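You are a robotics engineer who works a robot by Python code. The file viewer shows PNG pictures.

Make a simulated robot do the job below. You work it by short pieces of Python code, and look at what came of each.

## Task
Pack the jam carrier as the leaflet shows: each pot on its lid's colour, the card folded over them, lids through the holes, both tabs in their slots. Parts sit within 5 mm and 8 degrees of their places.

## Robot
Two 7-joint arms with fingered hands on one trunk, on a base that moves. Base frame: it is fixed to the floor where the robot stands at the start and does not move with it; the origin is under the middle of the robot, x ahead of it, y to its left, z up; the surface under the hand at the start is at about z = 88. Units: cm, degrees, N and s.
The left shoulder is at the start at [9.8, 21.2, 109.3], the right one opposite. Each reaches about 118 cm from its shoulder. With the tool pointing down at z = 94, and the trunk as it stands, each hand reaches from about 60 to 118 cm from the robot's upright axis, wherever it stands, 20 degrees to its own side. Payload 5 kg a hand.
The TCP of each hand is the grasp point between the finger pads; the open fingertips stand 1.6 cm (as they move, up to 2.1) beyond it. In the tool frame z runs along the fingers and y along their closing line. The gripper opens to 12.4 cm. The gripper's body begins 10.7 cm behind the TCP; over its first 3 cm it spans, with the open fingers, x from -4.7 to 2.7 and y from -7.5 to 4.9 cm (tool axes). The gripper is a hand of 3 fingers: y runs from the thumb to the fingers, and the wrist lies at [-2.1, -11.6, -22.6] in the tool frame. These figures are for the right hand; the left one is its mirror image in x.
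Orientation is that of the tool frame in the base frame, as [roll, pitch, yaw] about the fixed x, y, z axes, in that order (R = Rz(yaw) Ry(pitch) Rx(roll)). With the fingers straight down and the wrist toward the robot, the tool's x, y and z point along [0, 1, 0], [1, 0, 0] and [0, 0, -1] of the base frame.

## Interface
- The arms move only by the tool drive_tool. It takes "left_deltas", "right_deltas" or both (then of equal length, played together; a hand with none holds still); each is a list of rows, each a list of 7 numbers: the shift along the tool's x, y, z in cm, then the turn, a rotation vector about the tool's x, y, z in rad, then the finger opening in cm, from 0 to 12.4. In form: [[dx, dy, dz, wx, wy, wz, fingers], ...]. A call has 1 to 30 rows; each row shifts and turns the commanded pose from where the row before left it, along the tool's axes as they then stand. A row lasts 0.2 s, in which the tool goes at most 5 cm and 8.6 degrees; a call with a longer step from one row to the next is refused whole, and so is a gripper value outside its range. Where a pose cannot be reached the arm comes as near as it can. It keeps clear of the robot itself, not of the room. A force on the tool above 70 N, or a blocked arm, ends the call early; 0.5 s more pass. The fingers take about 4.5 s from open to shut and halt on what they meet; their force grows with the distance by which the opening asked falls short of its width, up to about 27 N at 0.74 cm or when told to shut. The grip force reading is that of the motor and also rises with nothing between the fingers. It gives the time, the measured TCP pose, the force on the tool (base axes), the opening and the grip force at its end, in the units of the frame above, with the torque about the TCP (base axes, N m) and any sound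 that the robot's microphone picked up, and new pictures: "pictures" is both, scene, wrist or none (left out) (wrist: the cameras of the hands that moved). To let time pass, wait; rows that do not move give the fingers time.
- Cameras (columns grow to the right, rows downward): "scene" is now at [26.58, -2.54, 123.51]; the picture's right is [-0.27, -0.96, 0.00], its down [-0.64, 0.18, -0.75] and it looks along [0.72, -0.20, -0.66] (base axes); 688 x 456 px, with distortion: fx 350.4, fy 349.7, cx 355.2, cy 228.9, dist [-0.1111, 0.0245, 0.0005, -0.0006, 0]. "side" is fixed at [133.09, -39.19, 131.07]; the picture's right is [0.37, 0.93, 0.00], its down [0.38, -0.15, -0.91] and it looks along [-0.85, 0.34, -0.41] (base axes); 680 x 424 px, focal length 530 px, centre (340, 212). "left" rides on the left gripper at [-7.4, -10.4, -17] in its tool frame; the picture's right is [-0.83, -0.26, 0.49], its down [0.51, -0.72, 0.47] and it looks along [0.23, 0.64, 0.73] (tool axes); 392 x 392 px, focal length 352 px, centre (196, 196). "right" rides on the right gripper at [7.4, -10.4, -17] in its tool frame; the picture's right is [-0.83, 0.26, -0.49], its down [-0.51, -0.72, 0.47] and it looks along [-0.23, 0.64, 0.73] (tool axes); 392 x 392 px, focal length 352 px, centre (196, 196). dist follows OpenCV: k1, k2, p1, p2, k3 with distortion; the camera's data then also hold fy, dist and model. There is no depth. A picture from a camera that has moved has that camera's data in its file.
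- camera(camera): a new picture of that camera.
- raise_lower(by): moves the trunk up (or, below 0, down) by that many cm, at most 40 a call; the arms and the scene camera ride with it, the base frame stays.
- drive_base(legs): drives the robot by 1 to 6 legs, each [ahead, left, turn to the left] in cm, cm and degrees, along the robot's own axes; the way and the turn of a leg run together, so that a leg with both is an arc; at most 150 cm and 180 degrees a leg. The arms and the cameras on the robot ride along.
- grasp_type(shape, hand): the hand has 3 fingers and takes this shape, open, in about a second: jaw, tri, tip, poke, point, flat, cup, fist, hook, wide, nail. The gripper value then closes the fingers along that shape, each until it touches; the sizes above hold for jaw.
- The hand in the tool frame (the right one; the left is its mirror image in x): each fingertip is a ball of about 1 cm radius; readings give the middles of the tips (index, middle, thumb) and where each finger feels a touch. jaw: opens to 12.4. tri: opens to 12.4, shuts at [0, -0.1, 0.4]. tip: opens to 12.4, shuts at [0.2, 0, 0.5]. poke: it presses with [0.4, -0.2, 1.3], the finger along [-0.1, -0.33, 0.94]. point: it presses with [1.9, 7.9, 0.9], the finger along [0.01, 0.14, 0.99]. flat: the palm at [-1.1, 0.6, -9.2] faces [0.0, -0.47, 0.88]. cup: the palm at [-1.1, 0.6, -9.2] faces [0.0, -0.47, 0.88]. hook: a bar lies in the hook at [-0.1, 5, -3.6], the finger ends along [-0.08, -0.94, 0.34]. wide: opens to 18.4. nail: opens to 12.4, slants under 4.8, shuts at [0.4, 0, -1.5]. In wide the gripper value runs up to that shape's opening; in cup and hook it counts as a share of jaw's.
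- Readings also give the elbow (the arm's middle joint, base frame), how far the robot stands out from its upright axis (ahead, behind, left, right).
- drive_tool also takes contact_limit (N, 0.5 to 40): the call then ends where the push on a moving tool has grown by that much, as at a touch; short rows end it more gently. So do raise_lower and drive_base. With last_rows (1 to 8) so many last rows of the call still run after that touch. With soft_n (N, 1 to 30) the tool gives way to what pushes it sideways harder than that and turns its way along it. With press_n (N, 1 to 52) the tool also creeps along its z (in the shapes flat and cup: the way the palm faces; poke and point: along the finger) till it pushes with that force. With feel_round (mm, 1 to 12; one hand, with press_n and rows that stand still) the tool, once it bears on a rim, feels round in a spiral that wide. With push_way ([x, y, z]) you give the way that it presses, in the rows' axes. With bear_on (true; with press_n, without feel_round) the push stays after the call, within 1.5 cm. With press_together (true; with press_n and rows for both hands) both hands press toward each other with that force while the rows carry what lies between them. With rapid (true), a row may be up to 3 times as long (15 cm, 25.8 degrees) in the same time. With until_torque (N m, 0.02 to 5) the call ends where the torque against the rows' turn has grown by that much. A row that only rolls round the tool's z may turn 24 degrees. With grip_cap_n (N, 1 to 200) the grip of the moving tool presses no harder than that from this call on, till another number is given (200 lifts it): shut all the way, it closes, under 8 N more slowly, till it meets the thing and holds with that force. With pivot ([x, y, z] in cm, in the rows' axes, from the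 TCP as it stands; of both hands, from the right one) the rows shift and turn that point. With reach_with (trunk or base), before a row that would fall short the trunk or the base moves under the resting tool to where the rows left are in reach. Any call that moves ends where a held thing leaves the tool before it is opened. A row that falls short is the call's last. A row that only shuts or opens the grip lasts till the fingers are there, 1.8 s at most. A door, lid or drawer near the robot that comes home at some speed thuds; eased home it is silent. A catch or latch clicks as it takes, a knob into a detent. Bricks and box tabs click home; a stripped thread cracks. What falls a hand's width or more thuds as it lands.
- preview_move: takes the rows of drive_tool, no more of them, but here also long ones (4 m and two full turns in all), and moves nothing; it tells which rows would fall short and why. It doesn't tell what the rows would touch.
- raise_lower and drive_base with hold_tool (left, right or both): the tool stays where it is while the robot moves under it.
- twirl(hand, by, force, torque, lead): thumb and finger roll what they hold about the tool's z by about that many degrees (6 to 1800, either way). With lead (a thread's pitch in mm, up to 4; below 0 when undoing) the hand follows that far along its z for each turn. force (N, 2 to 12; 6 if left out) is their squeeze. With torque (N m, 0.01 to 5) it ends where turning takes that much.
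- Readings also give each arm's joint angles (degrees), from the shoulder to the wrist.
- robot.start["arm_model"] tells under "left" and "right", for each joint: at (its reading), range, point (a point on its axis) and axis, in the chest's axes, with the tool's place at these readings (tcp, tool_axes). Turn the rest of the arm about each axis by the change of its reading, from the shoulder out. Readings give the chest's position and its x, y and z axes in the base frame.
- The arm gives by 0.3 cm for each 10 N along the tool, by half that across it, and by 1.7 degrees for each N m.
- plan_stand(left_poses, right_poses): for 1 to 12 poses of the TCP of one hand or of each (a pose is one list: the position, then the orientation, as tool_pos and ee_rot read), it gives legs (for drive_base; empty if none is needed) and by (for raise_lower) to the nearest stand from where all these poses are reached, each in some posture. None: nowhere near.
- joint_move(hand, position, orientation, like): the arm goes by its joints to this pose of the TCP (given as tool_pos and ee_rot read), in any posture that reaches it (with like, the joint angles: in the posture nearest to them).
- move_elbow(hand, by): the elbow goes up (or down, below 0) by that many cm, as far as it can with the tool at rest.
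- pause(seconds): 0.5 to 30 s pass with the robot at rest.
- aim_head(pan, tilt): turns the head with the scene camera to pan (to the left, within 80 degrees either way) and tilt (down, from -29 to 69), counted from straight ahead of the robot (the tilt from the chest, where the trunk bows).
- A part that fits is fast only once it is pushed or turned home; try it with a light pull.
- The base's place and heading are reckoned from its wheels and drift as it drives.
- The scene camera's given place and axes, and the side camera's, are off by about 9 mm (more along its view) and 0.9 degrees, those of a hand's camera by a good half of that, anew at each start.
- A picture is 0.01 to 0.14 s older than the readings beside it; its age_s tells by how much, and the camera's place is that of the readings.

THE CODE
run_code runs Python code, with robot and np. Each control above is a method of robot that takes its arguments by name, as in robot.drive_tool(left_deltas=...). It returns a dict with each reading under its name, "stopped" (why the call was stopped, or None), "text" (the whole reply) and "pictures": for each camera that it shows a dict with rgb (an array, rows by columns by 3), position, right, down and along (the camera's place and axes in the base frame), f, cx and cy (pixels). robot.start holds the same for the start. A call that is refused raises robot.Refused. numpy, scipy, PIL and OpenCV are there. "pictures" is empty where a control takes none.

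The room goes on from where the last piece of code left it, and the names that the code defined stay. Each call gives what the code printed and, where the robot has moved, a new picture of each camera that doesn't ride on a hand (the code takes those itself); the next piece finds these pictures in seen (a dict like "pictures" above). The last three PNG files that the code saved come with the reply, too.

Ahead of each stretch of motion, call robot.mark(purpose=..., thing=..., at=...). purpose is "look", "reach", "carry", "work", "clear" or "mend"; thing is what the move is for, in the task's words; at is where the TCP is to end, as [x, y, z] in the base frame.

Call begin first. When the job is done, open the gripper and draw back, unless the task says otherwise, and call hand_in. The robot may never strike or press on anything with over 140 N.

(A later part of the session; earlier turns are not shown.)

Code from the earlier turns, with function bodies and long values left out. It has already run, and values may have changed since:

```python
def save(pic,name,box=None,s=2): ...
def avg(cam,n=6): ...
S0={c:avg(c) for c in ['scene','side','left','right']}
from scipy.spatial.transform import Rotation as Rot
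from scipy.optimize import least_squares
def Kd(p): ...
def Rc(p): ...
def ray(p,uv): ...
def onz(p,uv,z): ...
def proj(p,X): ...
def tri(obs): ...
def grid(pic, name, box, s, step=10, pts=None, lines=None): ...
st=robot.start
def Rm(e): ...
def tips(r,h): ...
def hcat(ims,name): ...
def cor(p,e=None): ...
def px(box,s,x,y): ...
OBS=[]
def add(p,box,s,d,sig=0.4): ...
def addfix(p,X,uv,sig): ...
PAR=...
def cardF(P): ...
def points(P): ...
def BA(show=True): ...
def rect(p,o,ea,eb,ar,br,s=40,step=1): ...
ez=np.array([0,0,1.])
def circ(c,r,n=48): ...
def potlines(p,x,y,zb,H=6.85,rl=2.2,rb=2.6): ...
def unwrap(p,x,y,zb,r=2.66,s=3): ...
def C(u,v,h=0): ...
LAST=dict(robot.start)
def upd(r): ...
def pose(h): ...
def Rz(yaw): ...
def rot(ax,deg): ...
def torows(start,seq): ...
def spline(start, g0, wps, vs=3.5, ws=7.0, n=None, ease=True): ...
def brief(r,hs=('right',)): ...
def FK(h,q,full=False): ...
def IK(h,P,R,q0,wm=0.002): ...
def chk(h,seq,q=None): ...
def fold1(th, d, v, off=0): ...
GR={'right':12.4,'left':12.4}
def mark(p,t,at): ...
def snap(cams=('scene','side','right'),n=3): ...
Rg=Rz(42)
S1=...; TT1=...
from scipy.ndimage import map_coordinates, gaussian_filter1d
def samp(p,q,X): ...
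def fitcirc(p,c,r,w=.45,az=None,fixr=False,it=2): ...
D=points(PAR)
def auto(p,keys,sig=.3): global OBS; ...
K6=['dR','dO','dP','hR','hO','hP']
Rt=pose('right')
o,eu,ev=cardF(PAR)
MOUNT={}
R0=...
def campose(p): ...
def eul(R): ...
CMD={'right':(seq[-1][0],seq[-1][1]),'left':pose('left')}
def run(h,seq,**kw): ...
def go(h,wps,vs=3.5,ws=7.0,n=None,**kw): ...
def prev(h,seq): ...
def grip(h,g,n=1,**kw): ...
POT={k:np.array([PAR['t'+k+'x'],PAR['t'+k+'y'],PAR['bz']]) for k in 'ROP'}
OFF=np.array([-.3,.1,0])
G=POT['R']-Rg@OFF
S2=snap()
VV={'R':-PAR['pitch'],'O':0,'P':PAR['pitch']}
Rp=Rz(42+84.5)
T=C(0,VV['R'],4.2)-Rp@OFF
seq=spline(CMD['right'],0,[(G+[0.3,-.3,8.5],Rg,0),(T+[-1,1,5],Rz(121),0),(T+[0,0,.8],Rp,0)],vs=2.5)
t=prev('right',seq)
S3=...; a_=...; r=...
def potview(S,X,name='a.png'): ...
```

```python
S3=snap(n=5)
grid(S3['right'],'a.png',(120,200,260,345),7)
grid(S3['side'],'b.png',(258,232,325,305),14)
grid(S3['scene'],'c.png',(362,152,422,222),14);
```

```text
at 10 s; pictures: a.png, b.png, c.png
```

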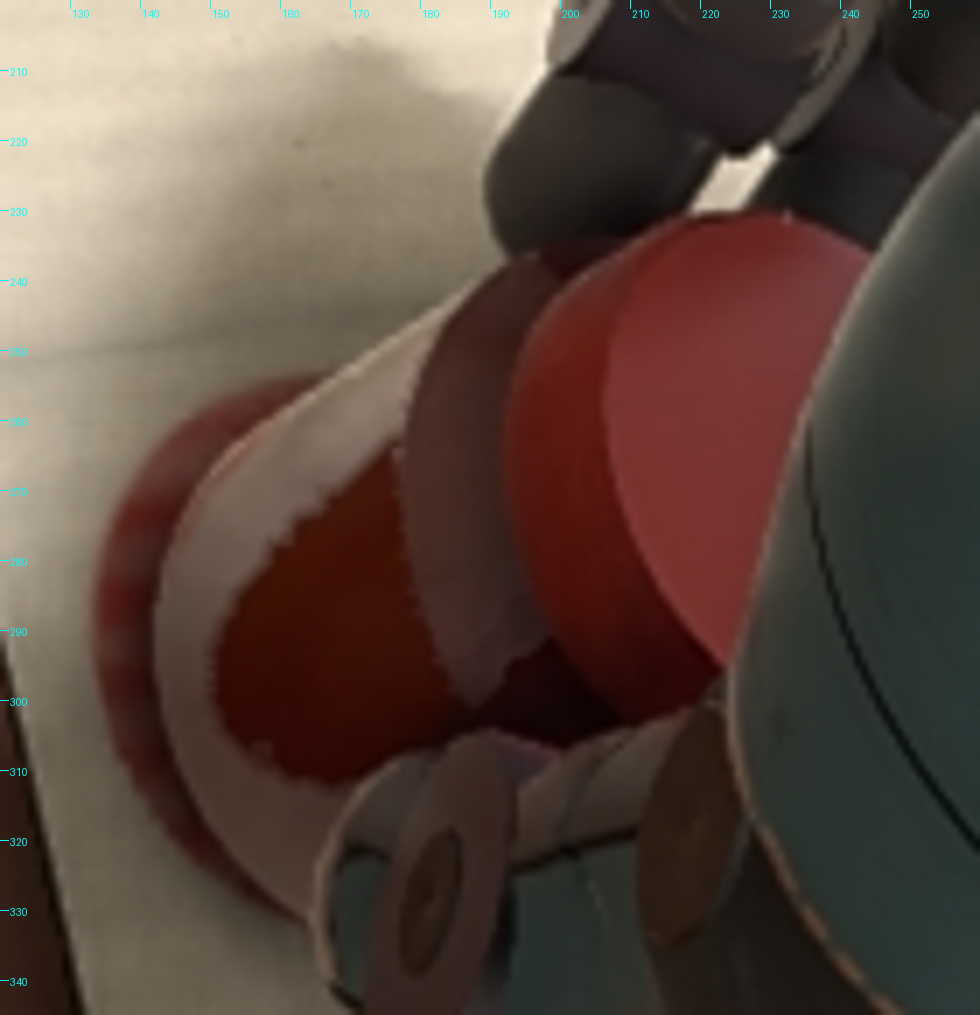

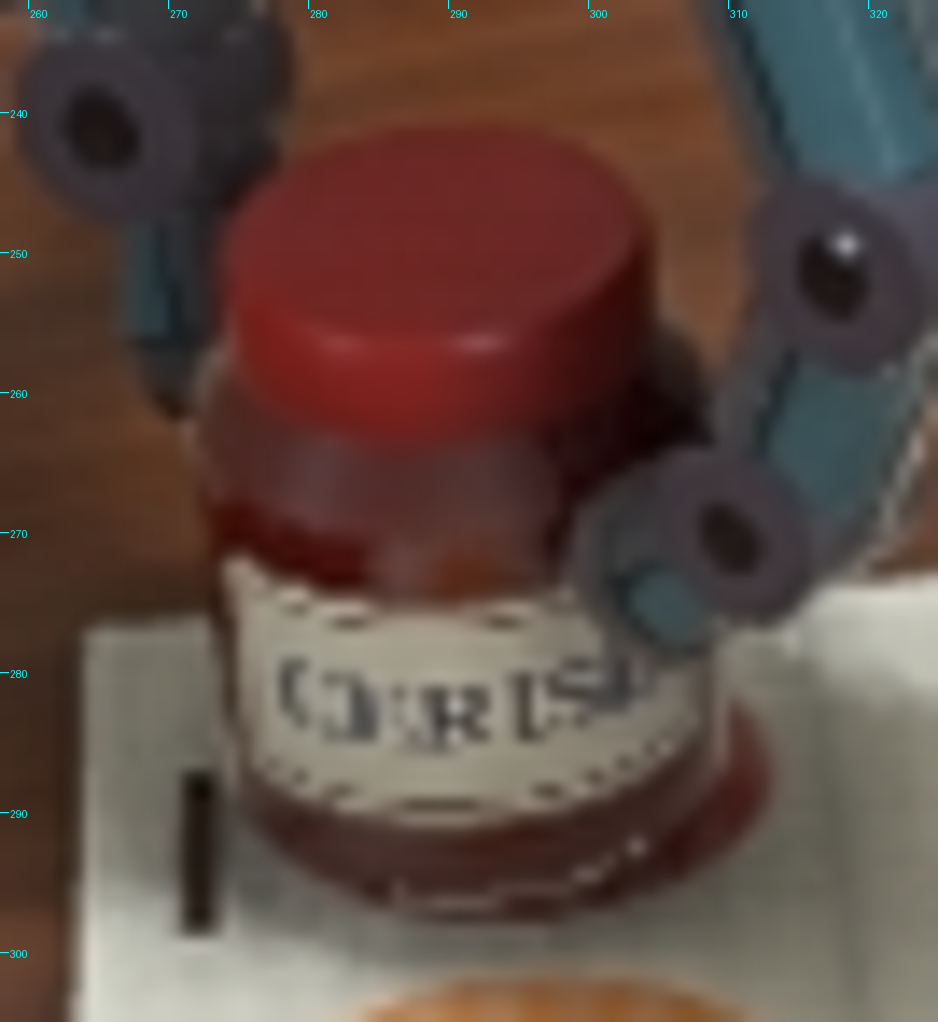

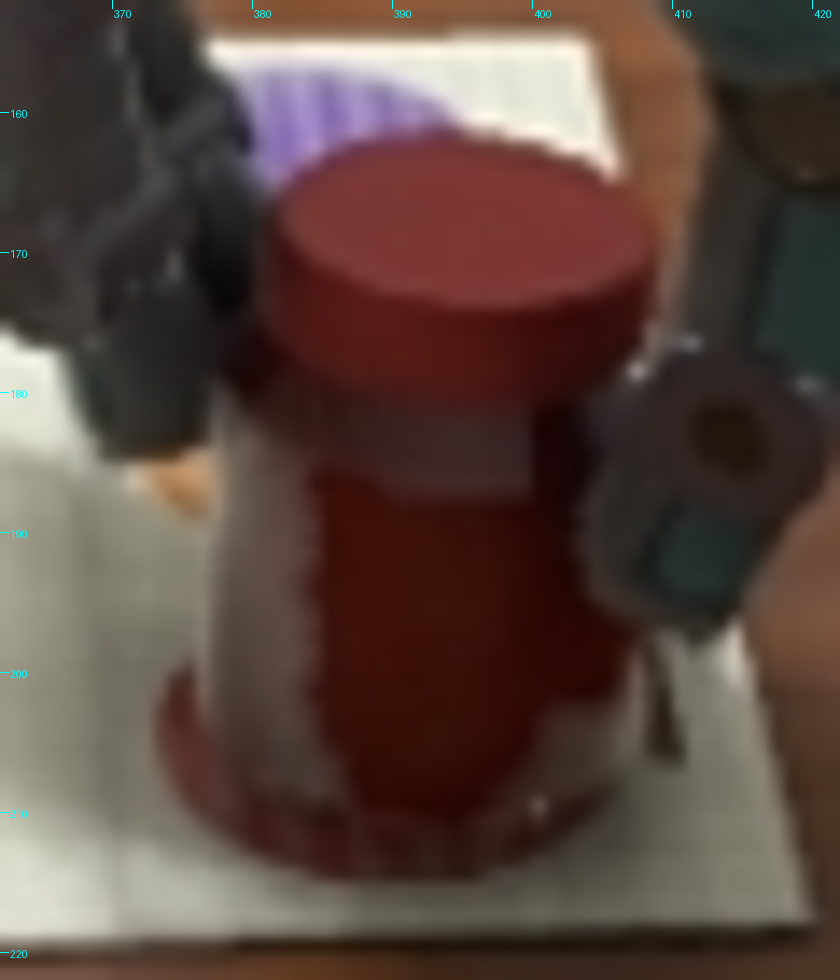

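```python
def toC(X): X=np.array(X)-o;return np.array([X@eu,X@ev,X@ez]).T
def fitpot(lid,sil,X0,H=6.83):
    L=[(cor(p)['position'],ray(cor(p),[px(b,s,*xy) for xy in pts])) for p,b,s,pts in lid]
    Sl=[(cor(p)['position'],ray(cor(p),[px(b,s,*xy) for xy in pts])) for p,b,s,pts in sil]
    def f(x):
        c=x[:3];n=np.r_[x[3:5],1];n/=np.linalg.norm(n);r=[]
        for O_,V in L:
            t=((c-O_)@n)/(V@n);r+=list(np.linalg.norm(O_+V*t[:,None]-c,axis=1)-x[5])
        for O_,V in Sl:
            m=np.cross(V,n);m/=np.linalg.norm(m,axis=1)[:,None];r+=list(abs(m@(c-O_))-x[6])
        return np.r_[r,(x[5]-2.17),(x[6]-2.65),.01*x[3:5]]
    s=least_squares(f,np.r_[X0+[0,0,H],0,0,2.17,2.65]);x=s.x;n=np.r_[x[3:5],1];n/=np.linalg.norm(n)
    print('top',toC(x[:3]),'bottom',toC(x[:3]-H*n),'tilt',np.degrees(np.arccos(n[2])),'r',x[5:],'rms',np.sqrt(np.mean(s.fun**2)))
    return x[:3]-H*n,n
bR=(S3['right'],(120,200),7);bS=(S3['side'],(258,232),14);bC=(S3['scene'],(362,152),14)
Xb,nb=fitpot([bR+([(720,211),(800,220),(865,252),(632,285),(604,400),(620,505),(670,605),(720,660)],),
 bS+([(450,122),(330,148),(222,262),(340,335),(480,340),(645,215),(570,143)],),
 bC+([(440,130),(330,150),(277,205),(380,290),(500,306),(655,235),(570,153)],)],
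 [bR+([(460,285),(380,340),(290,398)],),bS+([(203,520),(216,650),(228,760),(730,680)],),bC+([(215,400),(205,560),(198,690),(643,680)],)],C(0,VV['R']))
print(toC(tips(LAST,'right')))
print(fitcirc(S3['right'],C(0,VV['R']),2.78,w=.25,az=np.arange(100,240,4),fixr=True),C(0,VV['R']))
```

```text
top [-0.58 -6.04  6.99] bottom [-0.33 -6.53  0.18] tilt 4.596559887899157 r [2.12 2.68] rms 0.035366362058402954
[[ 2.68 -5.69  4.43]
 [ 1.43 -3.52  4.41]
 [-2.78 -8.92  4.43]]
(array([ 68.39, -20.76,  88.34]), np.float64(2.78), 0.8333333333333334, array([171.28, 291.57])) [ 68.42 -20.79  88.34]
at 10 s; pictures: none, as the robot has not moved
```

```python
def place(Xb,nb,Xt,n=3,h='right',down=.05):
    ax=np.cross(nb,ez);Q=Rot.from_rotvec(ax/np.linalg.norm(ax)*np.arccos(nb[2])).as_matrix()
    p,R=CMD[h];p2=Xt+Q@(p-Xb);R2=Q@R;hh=max(Xb[2]-Xt[2],0)
    seq=spline(CMD[h],0,[(p2+[0,0,min(hh,.3)],R2,0)],n=n)+[(p2+[0,0,.1],R2,0),(p2-[0,0,down],R2,0)]
    return run(h,seq)
r=place(Xb,nb,C(0,VV['R']));brief(r)
S4=snap();potview(S4,C(0,VV['R']))
```

```text
stopped None clock 11.2
right
  tool_pos=[67.87, -19.91, 92.88]
  ee_rot=[179.1, 4.3, 126.4]
  force=[-1.5, -0.1, -1.2]
  torque=[0.04, 0.03, 0.02]
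  width=4.34
  grasp_force=11.4
  shape=jaw
  fingertips=[[0.87, 2.83, 0.49], [-1.61, 3.18, 0.52], [0.05, -3.46, 0.46]]
  touch=[[0.51, 2.34, 0.54], [-1.36, 2.5, 0.5], [-0.13, -2.64, 0.37]]
  joint angles=[141.3, 65.3, -99.8, 124.2, -102.2, 56.7, -153.6]
  elbow=[32.45, -63.3, 115.07]
right joints allow a turn about the tool's z of [340.0, -10.0]
trunk travel left (down, up) [-28.2, 28.1]
robot x, y, heading [0.02, 0.09, 0.3]
chest position [8.1, -0.02, 110.49]
at 11 s; pictures: scene, side, a.png
```

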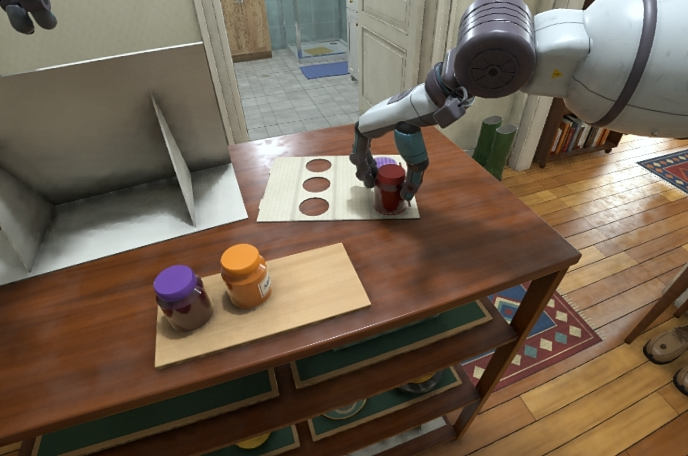

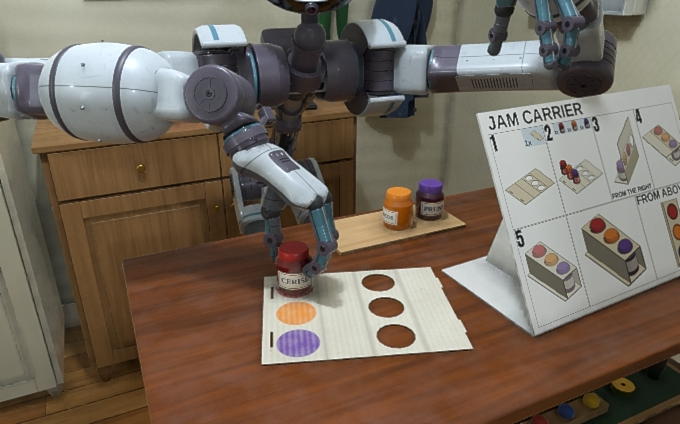

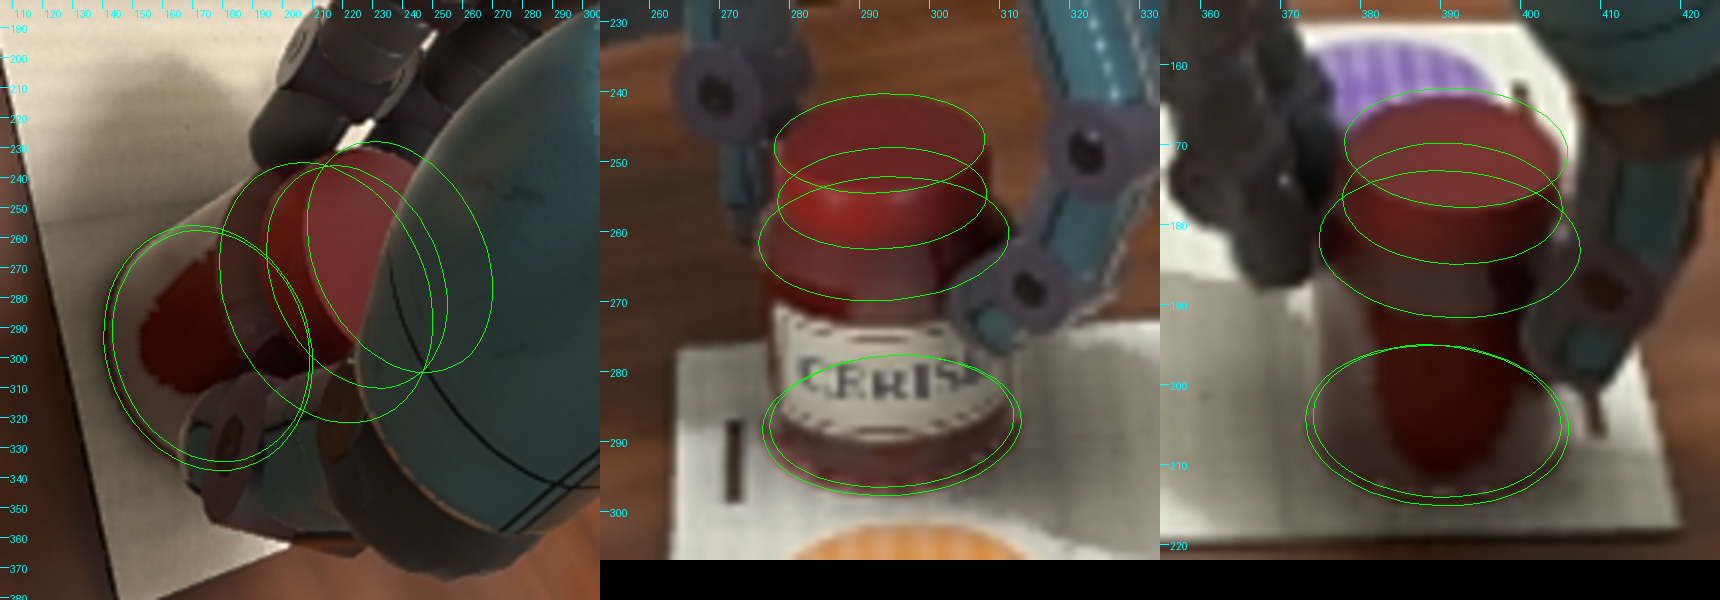

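```python
p,R=CMD['right'];mark('clear','red pot',p+[0,0,6])
r=grip('right',7.4)
Rg=Rz(51);G=POT['O']-Rg@OFF
mark('reach','orange pot',G+[0,0,3.3])
seq=spline(CMD['right'],7.4,[(p+[0,0,5.5],R,7.4),(G+[2,-4,12],Rz(56),7.4),(G+[0,0,9.5],Rg,7.2)],vs=2.8)
t=prev('right',seq);print(len(seq),t)
if t.startswith('every'):
    r=run('right',seq);brief(r)
S5=snap();a_=campose(S5['right']);print(CMD['right'][0],a_[0],eul(a_[1]))
D=points(PAR)
for c in ('side','scene'):
    for k in ('dP','hP','hR'): f_=fitcirc(S5[c],D[k],2.77 if k[0]=='d' else 2.52);print(c,k,toC(f_[0]),f_[1:3])
    f_=fitcirc(S5[c],C(0,VV['R'],6.83),2.14,w=.35);print(c,'lid',toC(f_[0]),f_[1:3])
p=S5['right'];L=sum([potlines(p,*X) for X in (POT['O'],POT['P'],C(0,VV['R']))],[])
grid(p,'a.png',(0,0,392,392),2.5,20,lines=L)
hcat([grid(S5['side'],None,(258,232,325,305),9,lines=potlines(S5['side'],*C(0,VV['R']),rl=2.14)),grid(S5['scene'],None,(362,152,422,222),9,lines=potlines(S5['scene'],*C(0,VV['R']),rl=2.14))],'b.png')
```

```text
16 every row is in reach
right fingertips at the last pose, as now bent (base frame): [[60.1, 1.2, 97.7], [58.6, -0.8, 97.7], [52.2, 6.4, 97.8]]
stopped None clock 16.4
right
  tool_pos=[55.99, 3.32, 98.06]
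  ee_rot=[179.9, 0.3, 51.1]
  force=[0.1, -0.2, 0.2]
  torque=[0.01, -0.03, -0.01]
  width=7.29
  grasp_force=0.1
  shape=jaw
  fingertips=[[0.94, 4.54, 0.52], [-1.59, 4.59, 0.59], [0.05, -4.85, 0.3]]
  joint angles=[152.5, 19.7, -98.4, 126.0, -91.9, 105.7, -39.8]
  elbow=[51.49, -33.77, 129.6]
right joints allow a turn about the tool's z of [50.0, -110.0]
trunk travel left (down, up) [-28.2, 28.1]
robot x, y, heading [0.02, 0.09, 0.3]
chest position [8.05, -0.01, 110.49]
[55.95  3.37 98.22] [55.96  3.46 98.11] [-179.9     0.23   50.9 ]
side dP [0.   6.59 0.  ] (np.float64(2.777433267891131), 0.9452054794520548)
side hP [12.74  6.6   0.  ] (np.float64(2.511046693961485), 0.9315068493150684)
side hR [12.73 -6.55  0.  ] (np.float64(2.502317056974615), 0.9452054794520548)
side lid [ 0.02 -6.54  6.83] (np.float64(2.133006474794554), 0.6164383561643836)
scene dP [0.03 6.68 0.  ] (np.float64(2.742201364099105), 0.4520547945205479)
scene hP [12.74  6.61  0.  ] (np.float64(2.525059482464064), 0.863013698630137)
scene hR [12.76 -6.61  0.  ] (np.float64(2.540840910399937), 0.8767123287671232)
scene lid [ 0.03 -6.8   6.83] (np.float64(2.119150553225335), 0.589041095890411)
at 16 s; pictures: scene, side, a.png, b.png
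```

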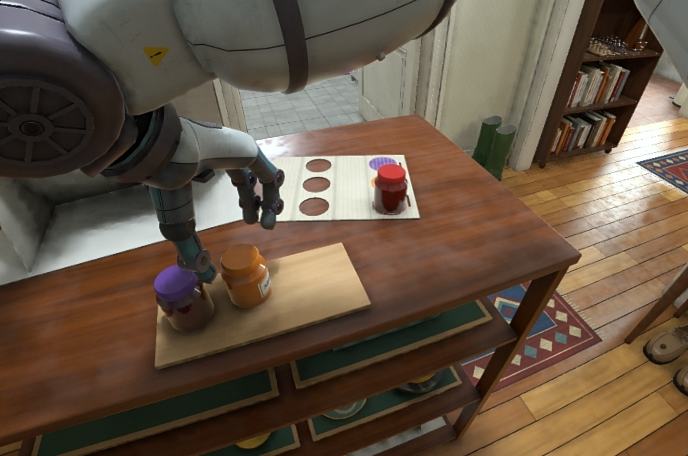

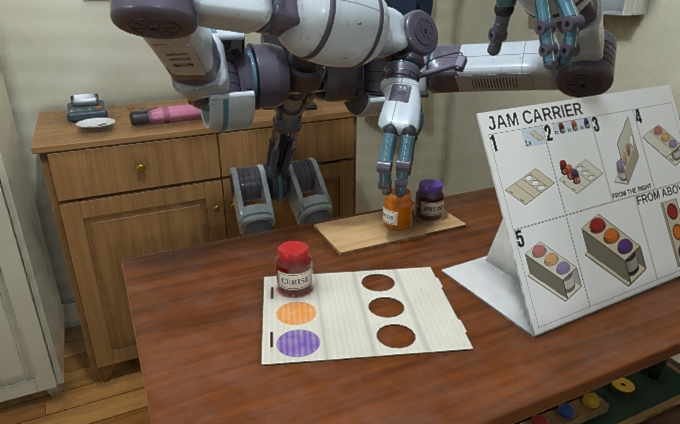

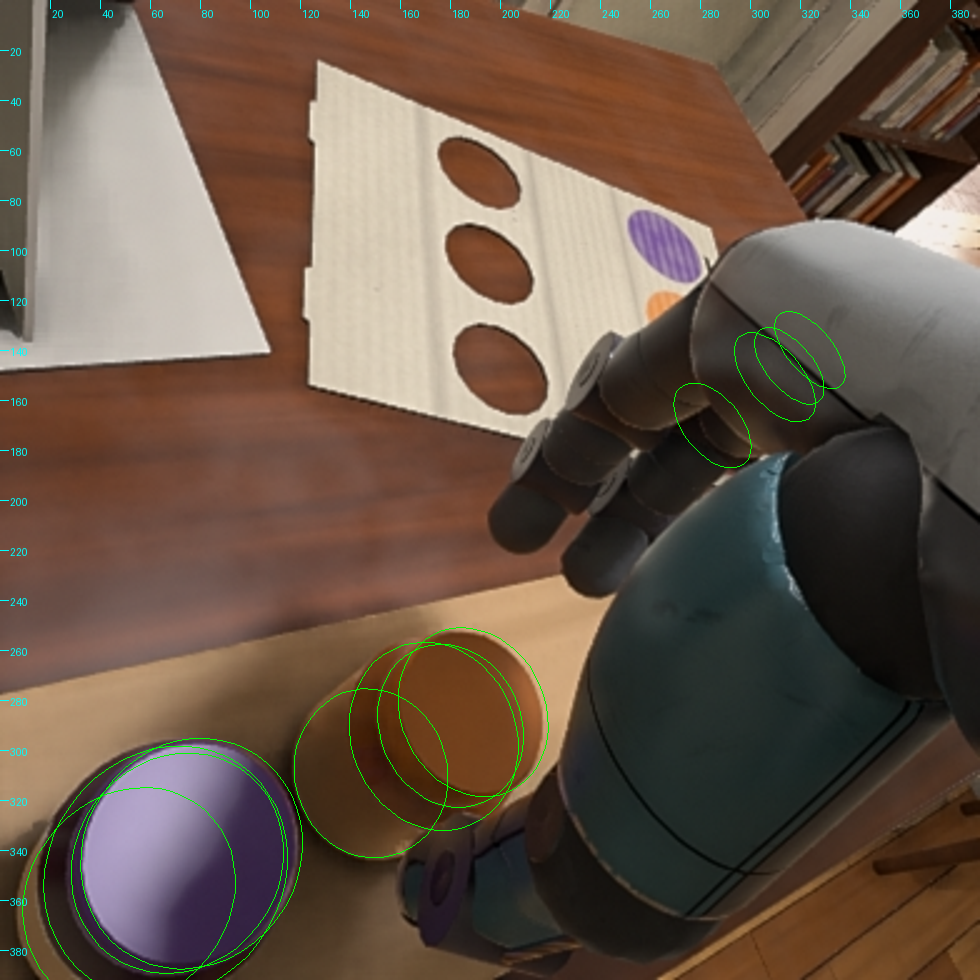

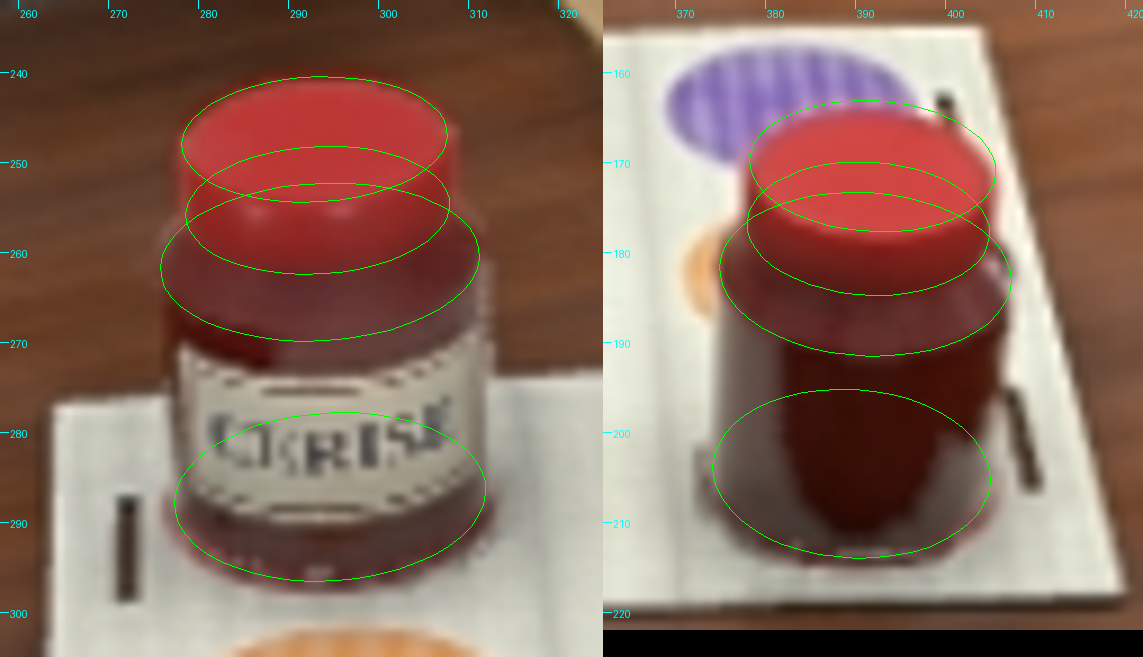

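```python
r=go('right',[(G+[0,0,3.4],Rg,7.2)],vs=2);print(r['stopped'],r['right_force'])
assert not r['stopped']
r=grip('right',0,grip_cap_n=18);brief(r)
assert r['right_width']>4 and r['right_grasp_force']>8
Rp=Rz(51+73.5);T=C(0,VV['O'],3.4)-Rp@OFF
mark('carry','orange pot',T)
seq=spline(CMD['right'],0,[(G+[0.5,-.5,7],Rg,0),(T+[-1,6,8],Rz(108),0),(T+[0,0,5],Rp,0),(T+[0,0,1.0],Rp,0)],vs=2.5)
t=prev('right',seq);print(len(seq),t)
# clearance of thumb and pot from the red pot on the way
Xr=C(0,VV['R'])
for P_,R_,g in seq[-9:]:
    th=P_+R_@np.array([0,-3.6,.4]);th2=P_+R_@np.array([0,-4.5,-1.5]);print(toC(P_),np.linalg.norm((th-Xr)[:2]).round(1),np.linalg.norm((th2-Xr)[:2]).round(1),np.linalg.norm((P_+R_@OFF-Xr)[:2]).round(1))
```

```text
None [-0.9, -0.6, 0.0]
stopped None clock 19.8
right
  tool_pos=[55.99, 3.38, 91.99]
  ee_rot=[-180.0, 0.3, 51.2]
  force=[0.0, 1.1, 0.1]
  mean force=[0.14, -0.04, 0.36]
  torque=[0.04, -0.01, 0.03]
  width=4.63
  grasp_force=18.4
  shape=jaw
  fingertips=[[0.91, 3.05, 0.5], [-1.64, 3.12, 0.4], [0.0, -3.54, 0.34]]
  touch=[[0.64, 2.47, 0.47], [-1.26, 2.44, 0.46], [-0.14, -2.76, 0.29]]
  joint angles=[147.8, 18.6, -102.3, 127.5, -97.4, 104.1, -36.1]
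  elbow=[53.34, -33.25, 126.09]
right joints allow a turn about the tool's z of [240.0, -110.0]
trunk travel left (down, up) [-28.2, 28.1]
robot x, y, heading [0.02, 0.09, 0.3]
chest position [8.09, -0.02, 110.48]
19 every row is in reach
right fingertips at the last pose, as now bent (base frame): [[76.5, -19.9, 92.3], [77.9, -21.9, 92.4], [71.6, -24.4, 92.5]]
[ 9.91 -6.94 11.21] 9.4 9.5 9.7
[ 8.21 -4.97 11.33] 6.8 6.7 8.2
[ 6.49 -3.43 11.39] 4.6 4.2 7.1
[ 4.58 -2.3  11.26] 2.8 2.0 6.3
[ 2.08 -1.14 10.35] 2.8 2.3 6.0
[ 0.29 -0.37  8.94] 4.5 4.4 6.5
[ 0.12 -0.29  7.17] 4.8 4.8 6.6
[ 0.12 -0.29  5.39] 4.8 4.8 6.6
[ 0.12 -0.29  4.4 ] 4.8 4.8 6.6
at 20 s; pictures: scene, side
```

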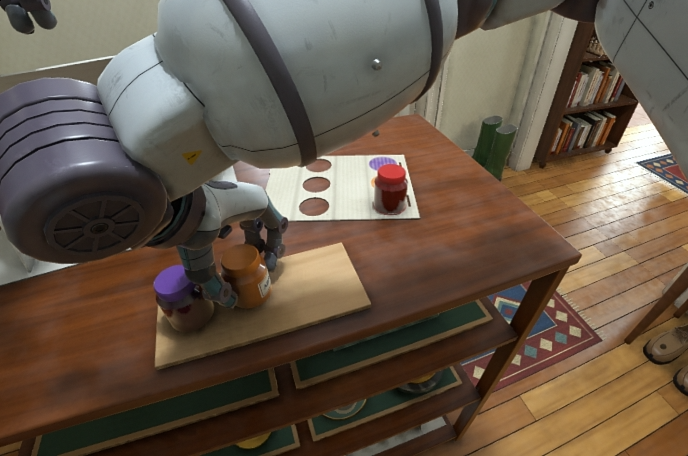

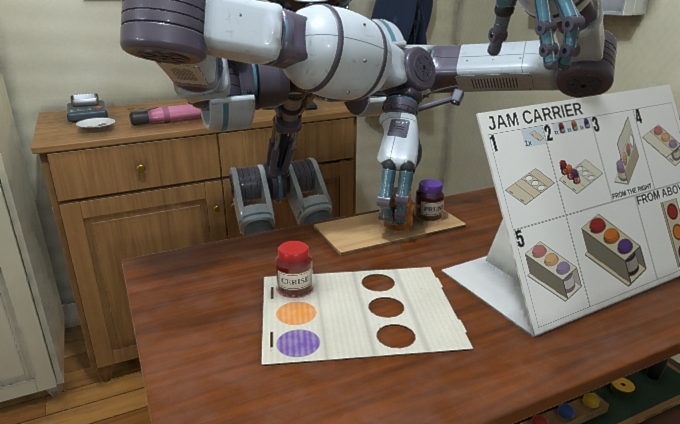

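```python
seq=spline(CMD['right'],0,[(G+[0.5,-.5,7],Rg,0),(T+[1,6,8],Rz(108),0),(T+[0,0,5.5]+.6*ev,Rp,0),(T+[0,0,1.2],Rp,0)],vs=2.5)
r=run('right',seq);brief(r)
S6=snap(n=4);a_=campose(S6['right']);print(CMD['right'][0],a_[0],eul(a_[1]))
potview(S6,C(0,VV['O'],1.2))
```

```text
stopped None clock 24.0
right
  tool_pos=[74.51, -22.28, 92.84]
  ee_rot=[-179.9, 0.3, 124.6]
  force=[0.1, -0.9, -1.8]
  torque=[-0.01, -0.01, 0.0]
  width=4.6
  grasp_force=18.3
  shape=jaw
  fingertips=[[0.78, 3.09, 0.49], [-1.64, 3.12, 0.4], [0.0, -3.54, 0.34]]
  touch=[[0.67, 2.5, 0.48], [-1.29, 2.42, 0.38], [-0.14, -2.68, 0.31]]
  joint angles=[140.3, 61.9, -100.2, 111.9, -93.8, 54.5, -161.7]
  elbow=[34.76, -61.6, 115.18]
right joints allow a turn about the tool's z of [340.0, 0.0]
trunk travel left (down, up) [-28.2, 28.1]
robot x, y, heading [0.02, 0.09, 0.3]
chest position [8.11, -0.03, 110.47]
[ 74.51 -22.36  92.94] [ 74.43 -22.46  92.85] [-179.71    0.09  124.38]
at 24 s; pictures: scene, side, a.png
```

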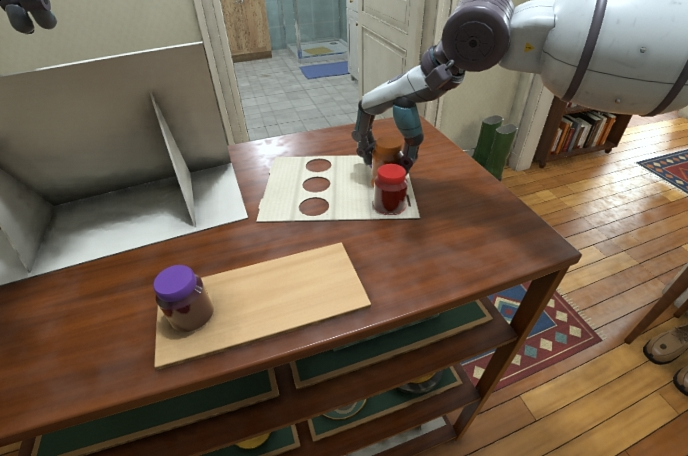

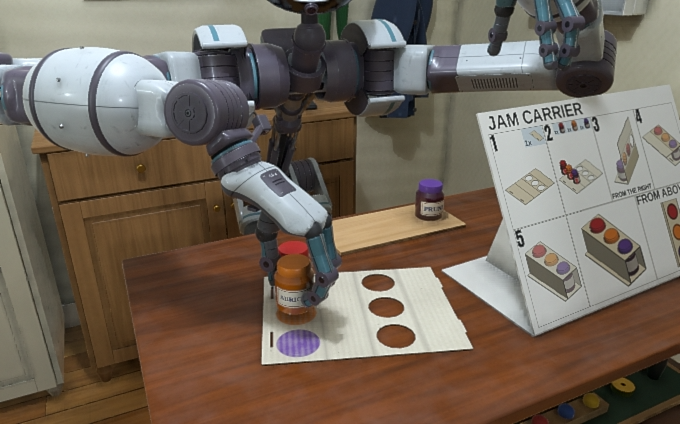

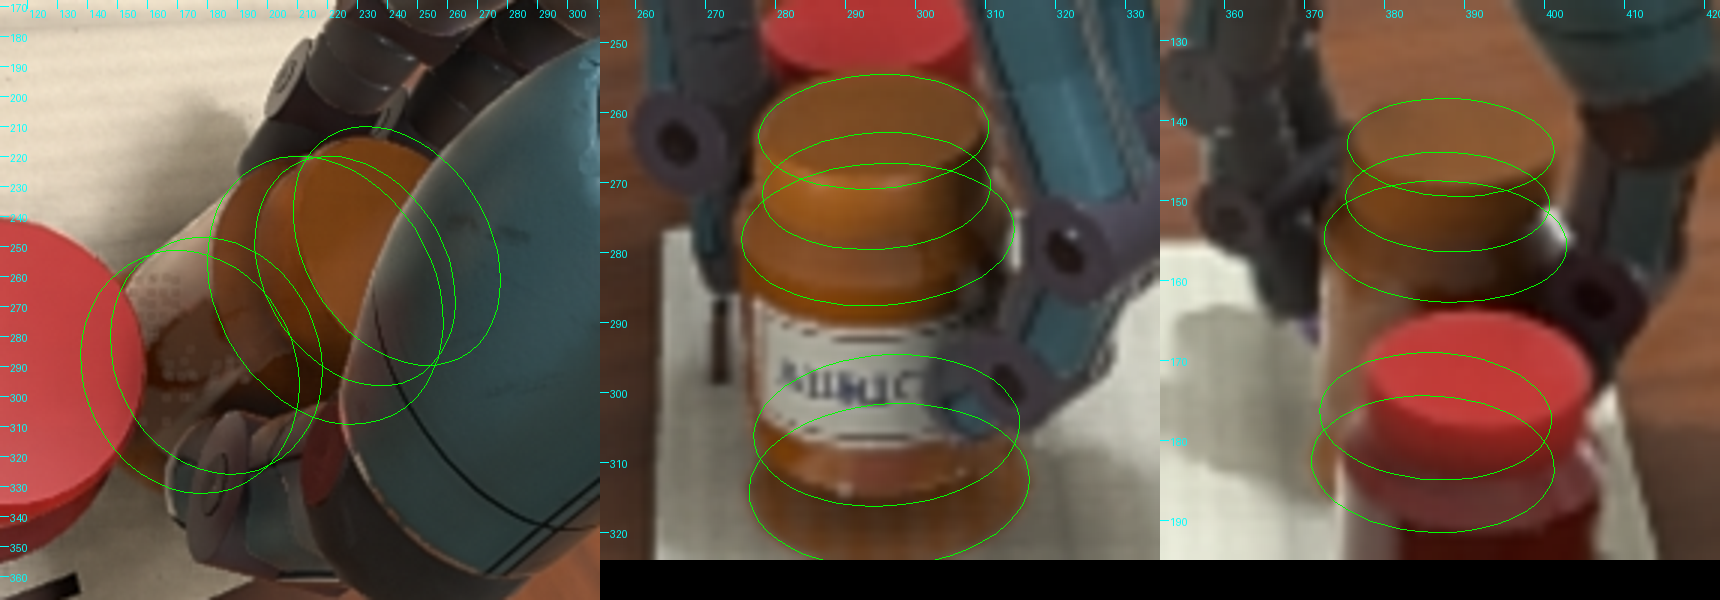

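```python
grid(S6['right'],'a.png',(120,200,260,345),7)
grid(S6['side'],'b.png',(262,248,325,328),13)
grid(S6['scene'],'c.png',(360,130,415,195),14);
print(fitcirc(S6['right'],C(0,VV['R'],6.73),2.14,w=.3), C(0,VV['R'],6.73))
```

```text
(array([ 68.27, -20.86,  95.07]), np.float64(2.078696433838177), 0.9178082191780822, array([115.2 , 285.51])) [ 68.42 -20.79  95.07]
at 24 s; pictures: a.png, b.png, c.png
```

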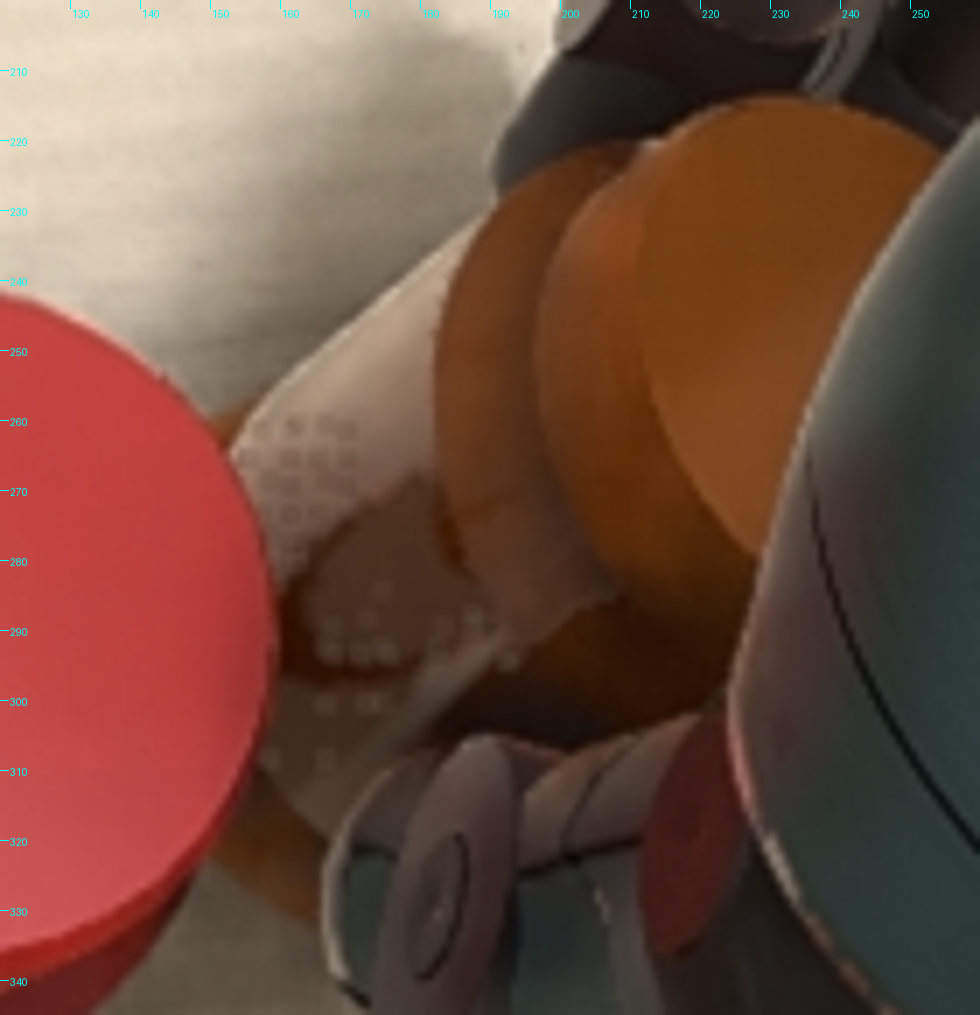

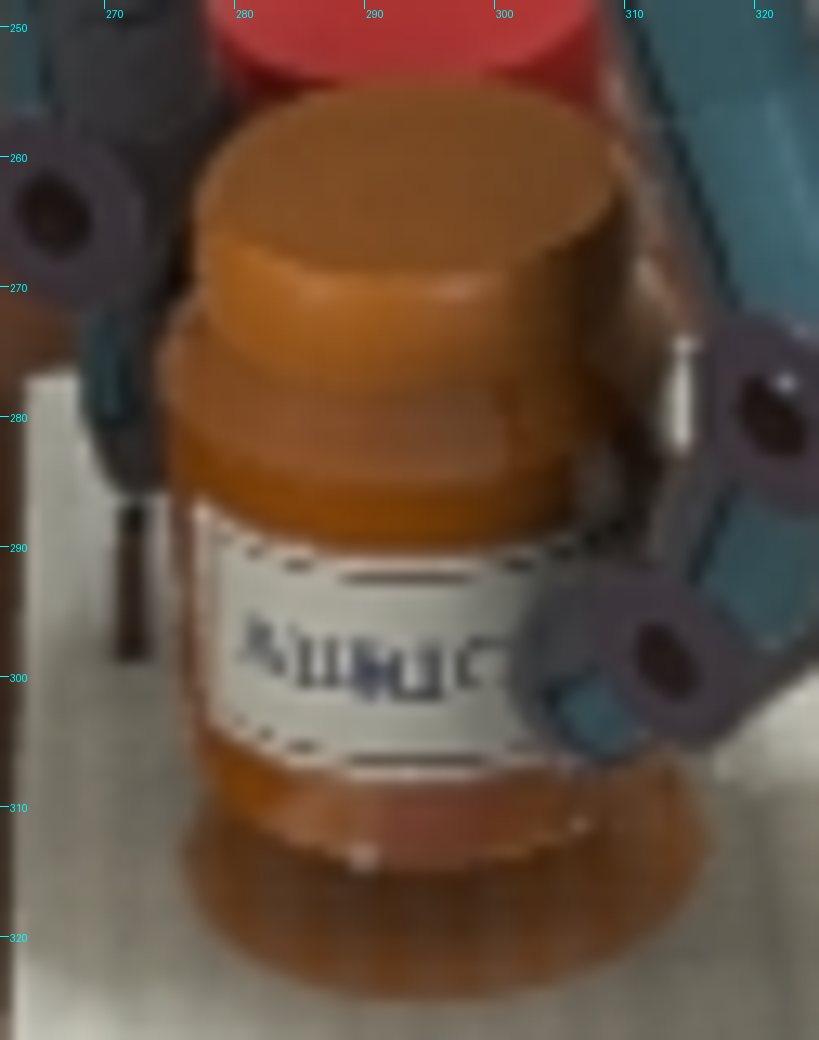

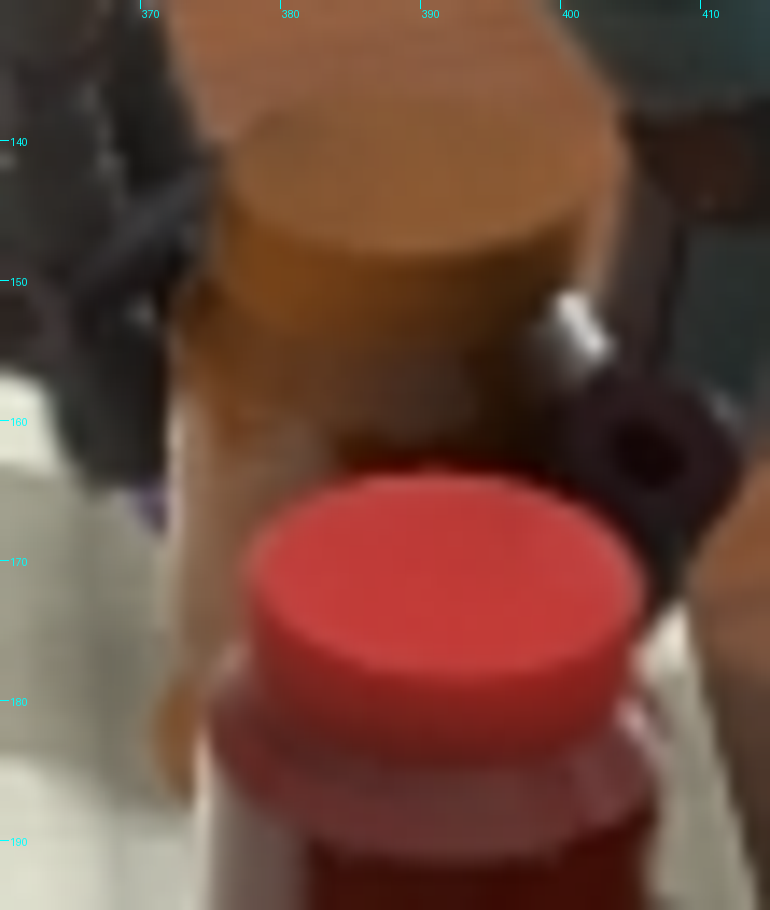

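```python
bR=(S6['right'],(120,200),7);bS=(S6['side'],(262,248),13);bC=(S6['scene'],(360,130),14)
Xb,nb=fitpot([bR+([(790,96),(870,112),(935,152),(700,116),(645,200),(640,320),(675,450),(750,548)],),
 bS+([(420,78),(290,106),(200,205),(300,265),(440,272),(560,235),(622,165),(545,95)],),
 bC+([(410,96),(228,168),(300,235),(410,253),(530,235)],)],
 [bR+([(480,215),(380,297),(290,372)],),bS+([(163,420),(174,600),(190,730)],),bC+([(173,440),(171,520),(168,620)],)],C(0,VV['O'],1.2),H=6.76)
Xb_,nb_=fitpot([bS+([(420,78),(290,106),(200,205),(300,265),(440,272),(560,235),(622,165),(545,95)],),
 bC+([(410,96),(228,168),(300,235),(410,253),(530,235)],)],
 [bS+([(163,420),(174,600),(190,730)],),bC+([(173,440),(171,520),(168,620)],)],C(0,VV['O'],1.2),H=6.76)
D=points(PAR)
for k in ('hR','hO','hP'):
    try: f_=fitcirc(S6['right'],D[k],2.52);print(k,toC(f_[0]),f_[1:])
    except Exception as e: print(k,'no')
grid(S6['right'],'a.png',(0,0,392,392),2.5,20);
```

```text
top [-0.11 -0.08  8.21] bottom [-0.05 -0.05  1.45] tilt 0.5555931692922091 r [2.07 2.64] rms 0.07854401888036901
top [-0.07 -0.01  8.23] bottom [-0.02  0.    1.47] tilt 0.4885745454090255 r [2.07 2.66] rms 0.04765378139846876
hR [12.46 -6.63  0.  ] (np.float64(2.502872193168951), 1.0, array([ 41.96, 138.65]))
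hO [12.44 -0.13  0.  ] (np.float64(2.496413750392861), 1.0, array([127.64, 140.46]))
hP [12.43  6.35  0.  ] (np.float64(2.4911886241072496), 1.0, array([193.23, 141.83]))
at 24 s; pictures: a.png
```

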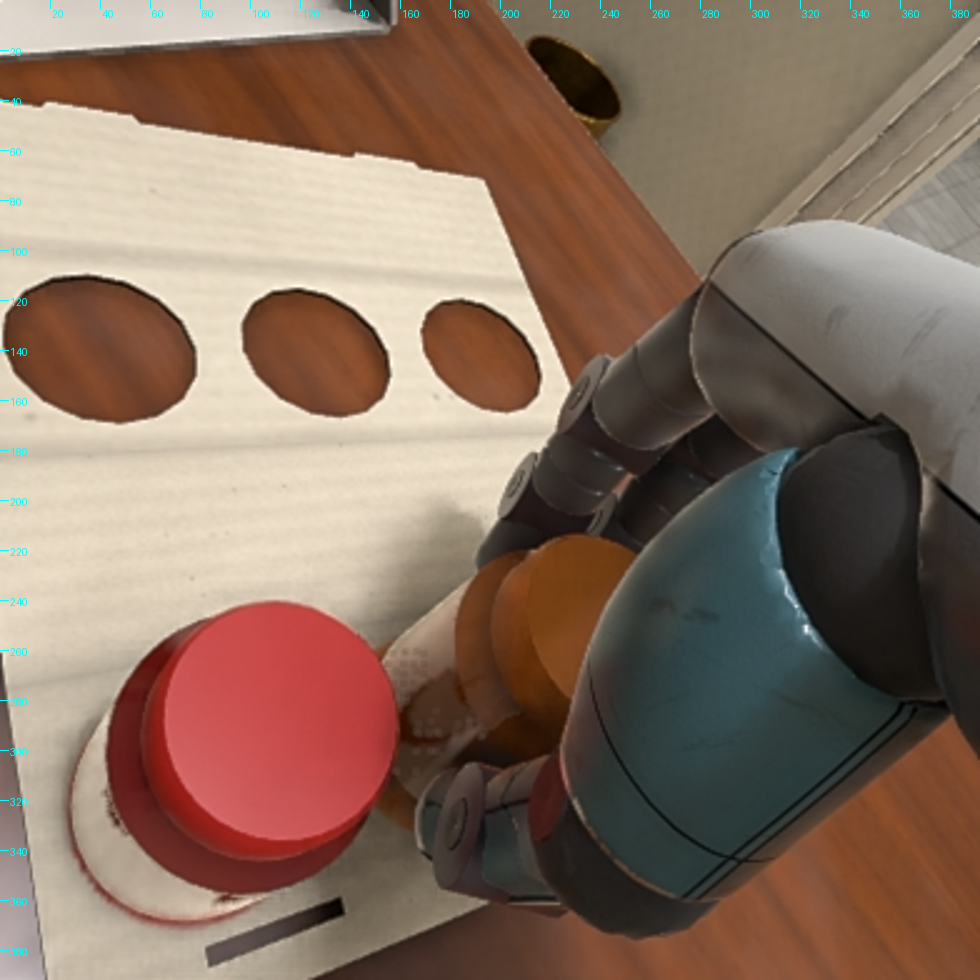

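```python
r=place(C(-.03,0,1.40),nb_,C(0,0),n=2);brief(r)
S7=snap(n=3);a_=campose(S7['right']);print(CMD['right'][0],a_[0],eul(a_[1]))
potview(S7,C(0,VV['O'],0))
```

```text
stopped None clock 25.2
right
  tool_pos=[74.51, -22.3, 91.5]
  ee_rot=[-179.6, 0.4, 124.6]
  force=[-0.2, 0.2, -1.6]
  torque=[-0.03, -0.01, -0.01]
  width=4.6
  grasp_force=17.6
  shape=jaw
  fingertips=[[0.78, 3.09, 0.49], [-1.64, 3.12, 0.4], [0.0, -3.54, 0.34]]
  touch=[[0.63, 2.5, 0.45], [-1.35, 2.42, 0.49], [-0.03, -2.72, 0.27]]
  joint angles=[139.2, 61.7, -100.6, 112.0, -95.1, 53.9, -161.3]
  elbow=[34.9, -61.51, 114.68]
right joints allow a turn about the tool's z of [340.0, 0.0]
trunk travel left (down, up) [-28.2, 28.1]
robot x, y, heading [0.02, 0.09, 0.3]
chest position [8.1, -0.03, 110.47]
[ 74.53 -22.31  91.49] [ 74.51 -22.31  91.52] [-179.31    0.39  124.44]
at 25 s; pictures: scene, side, a.png
```

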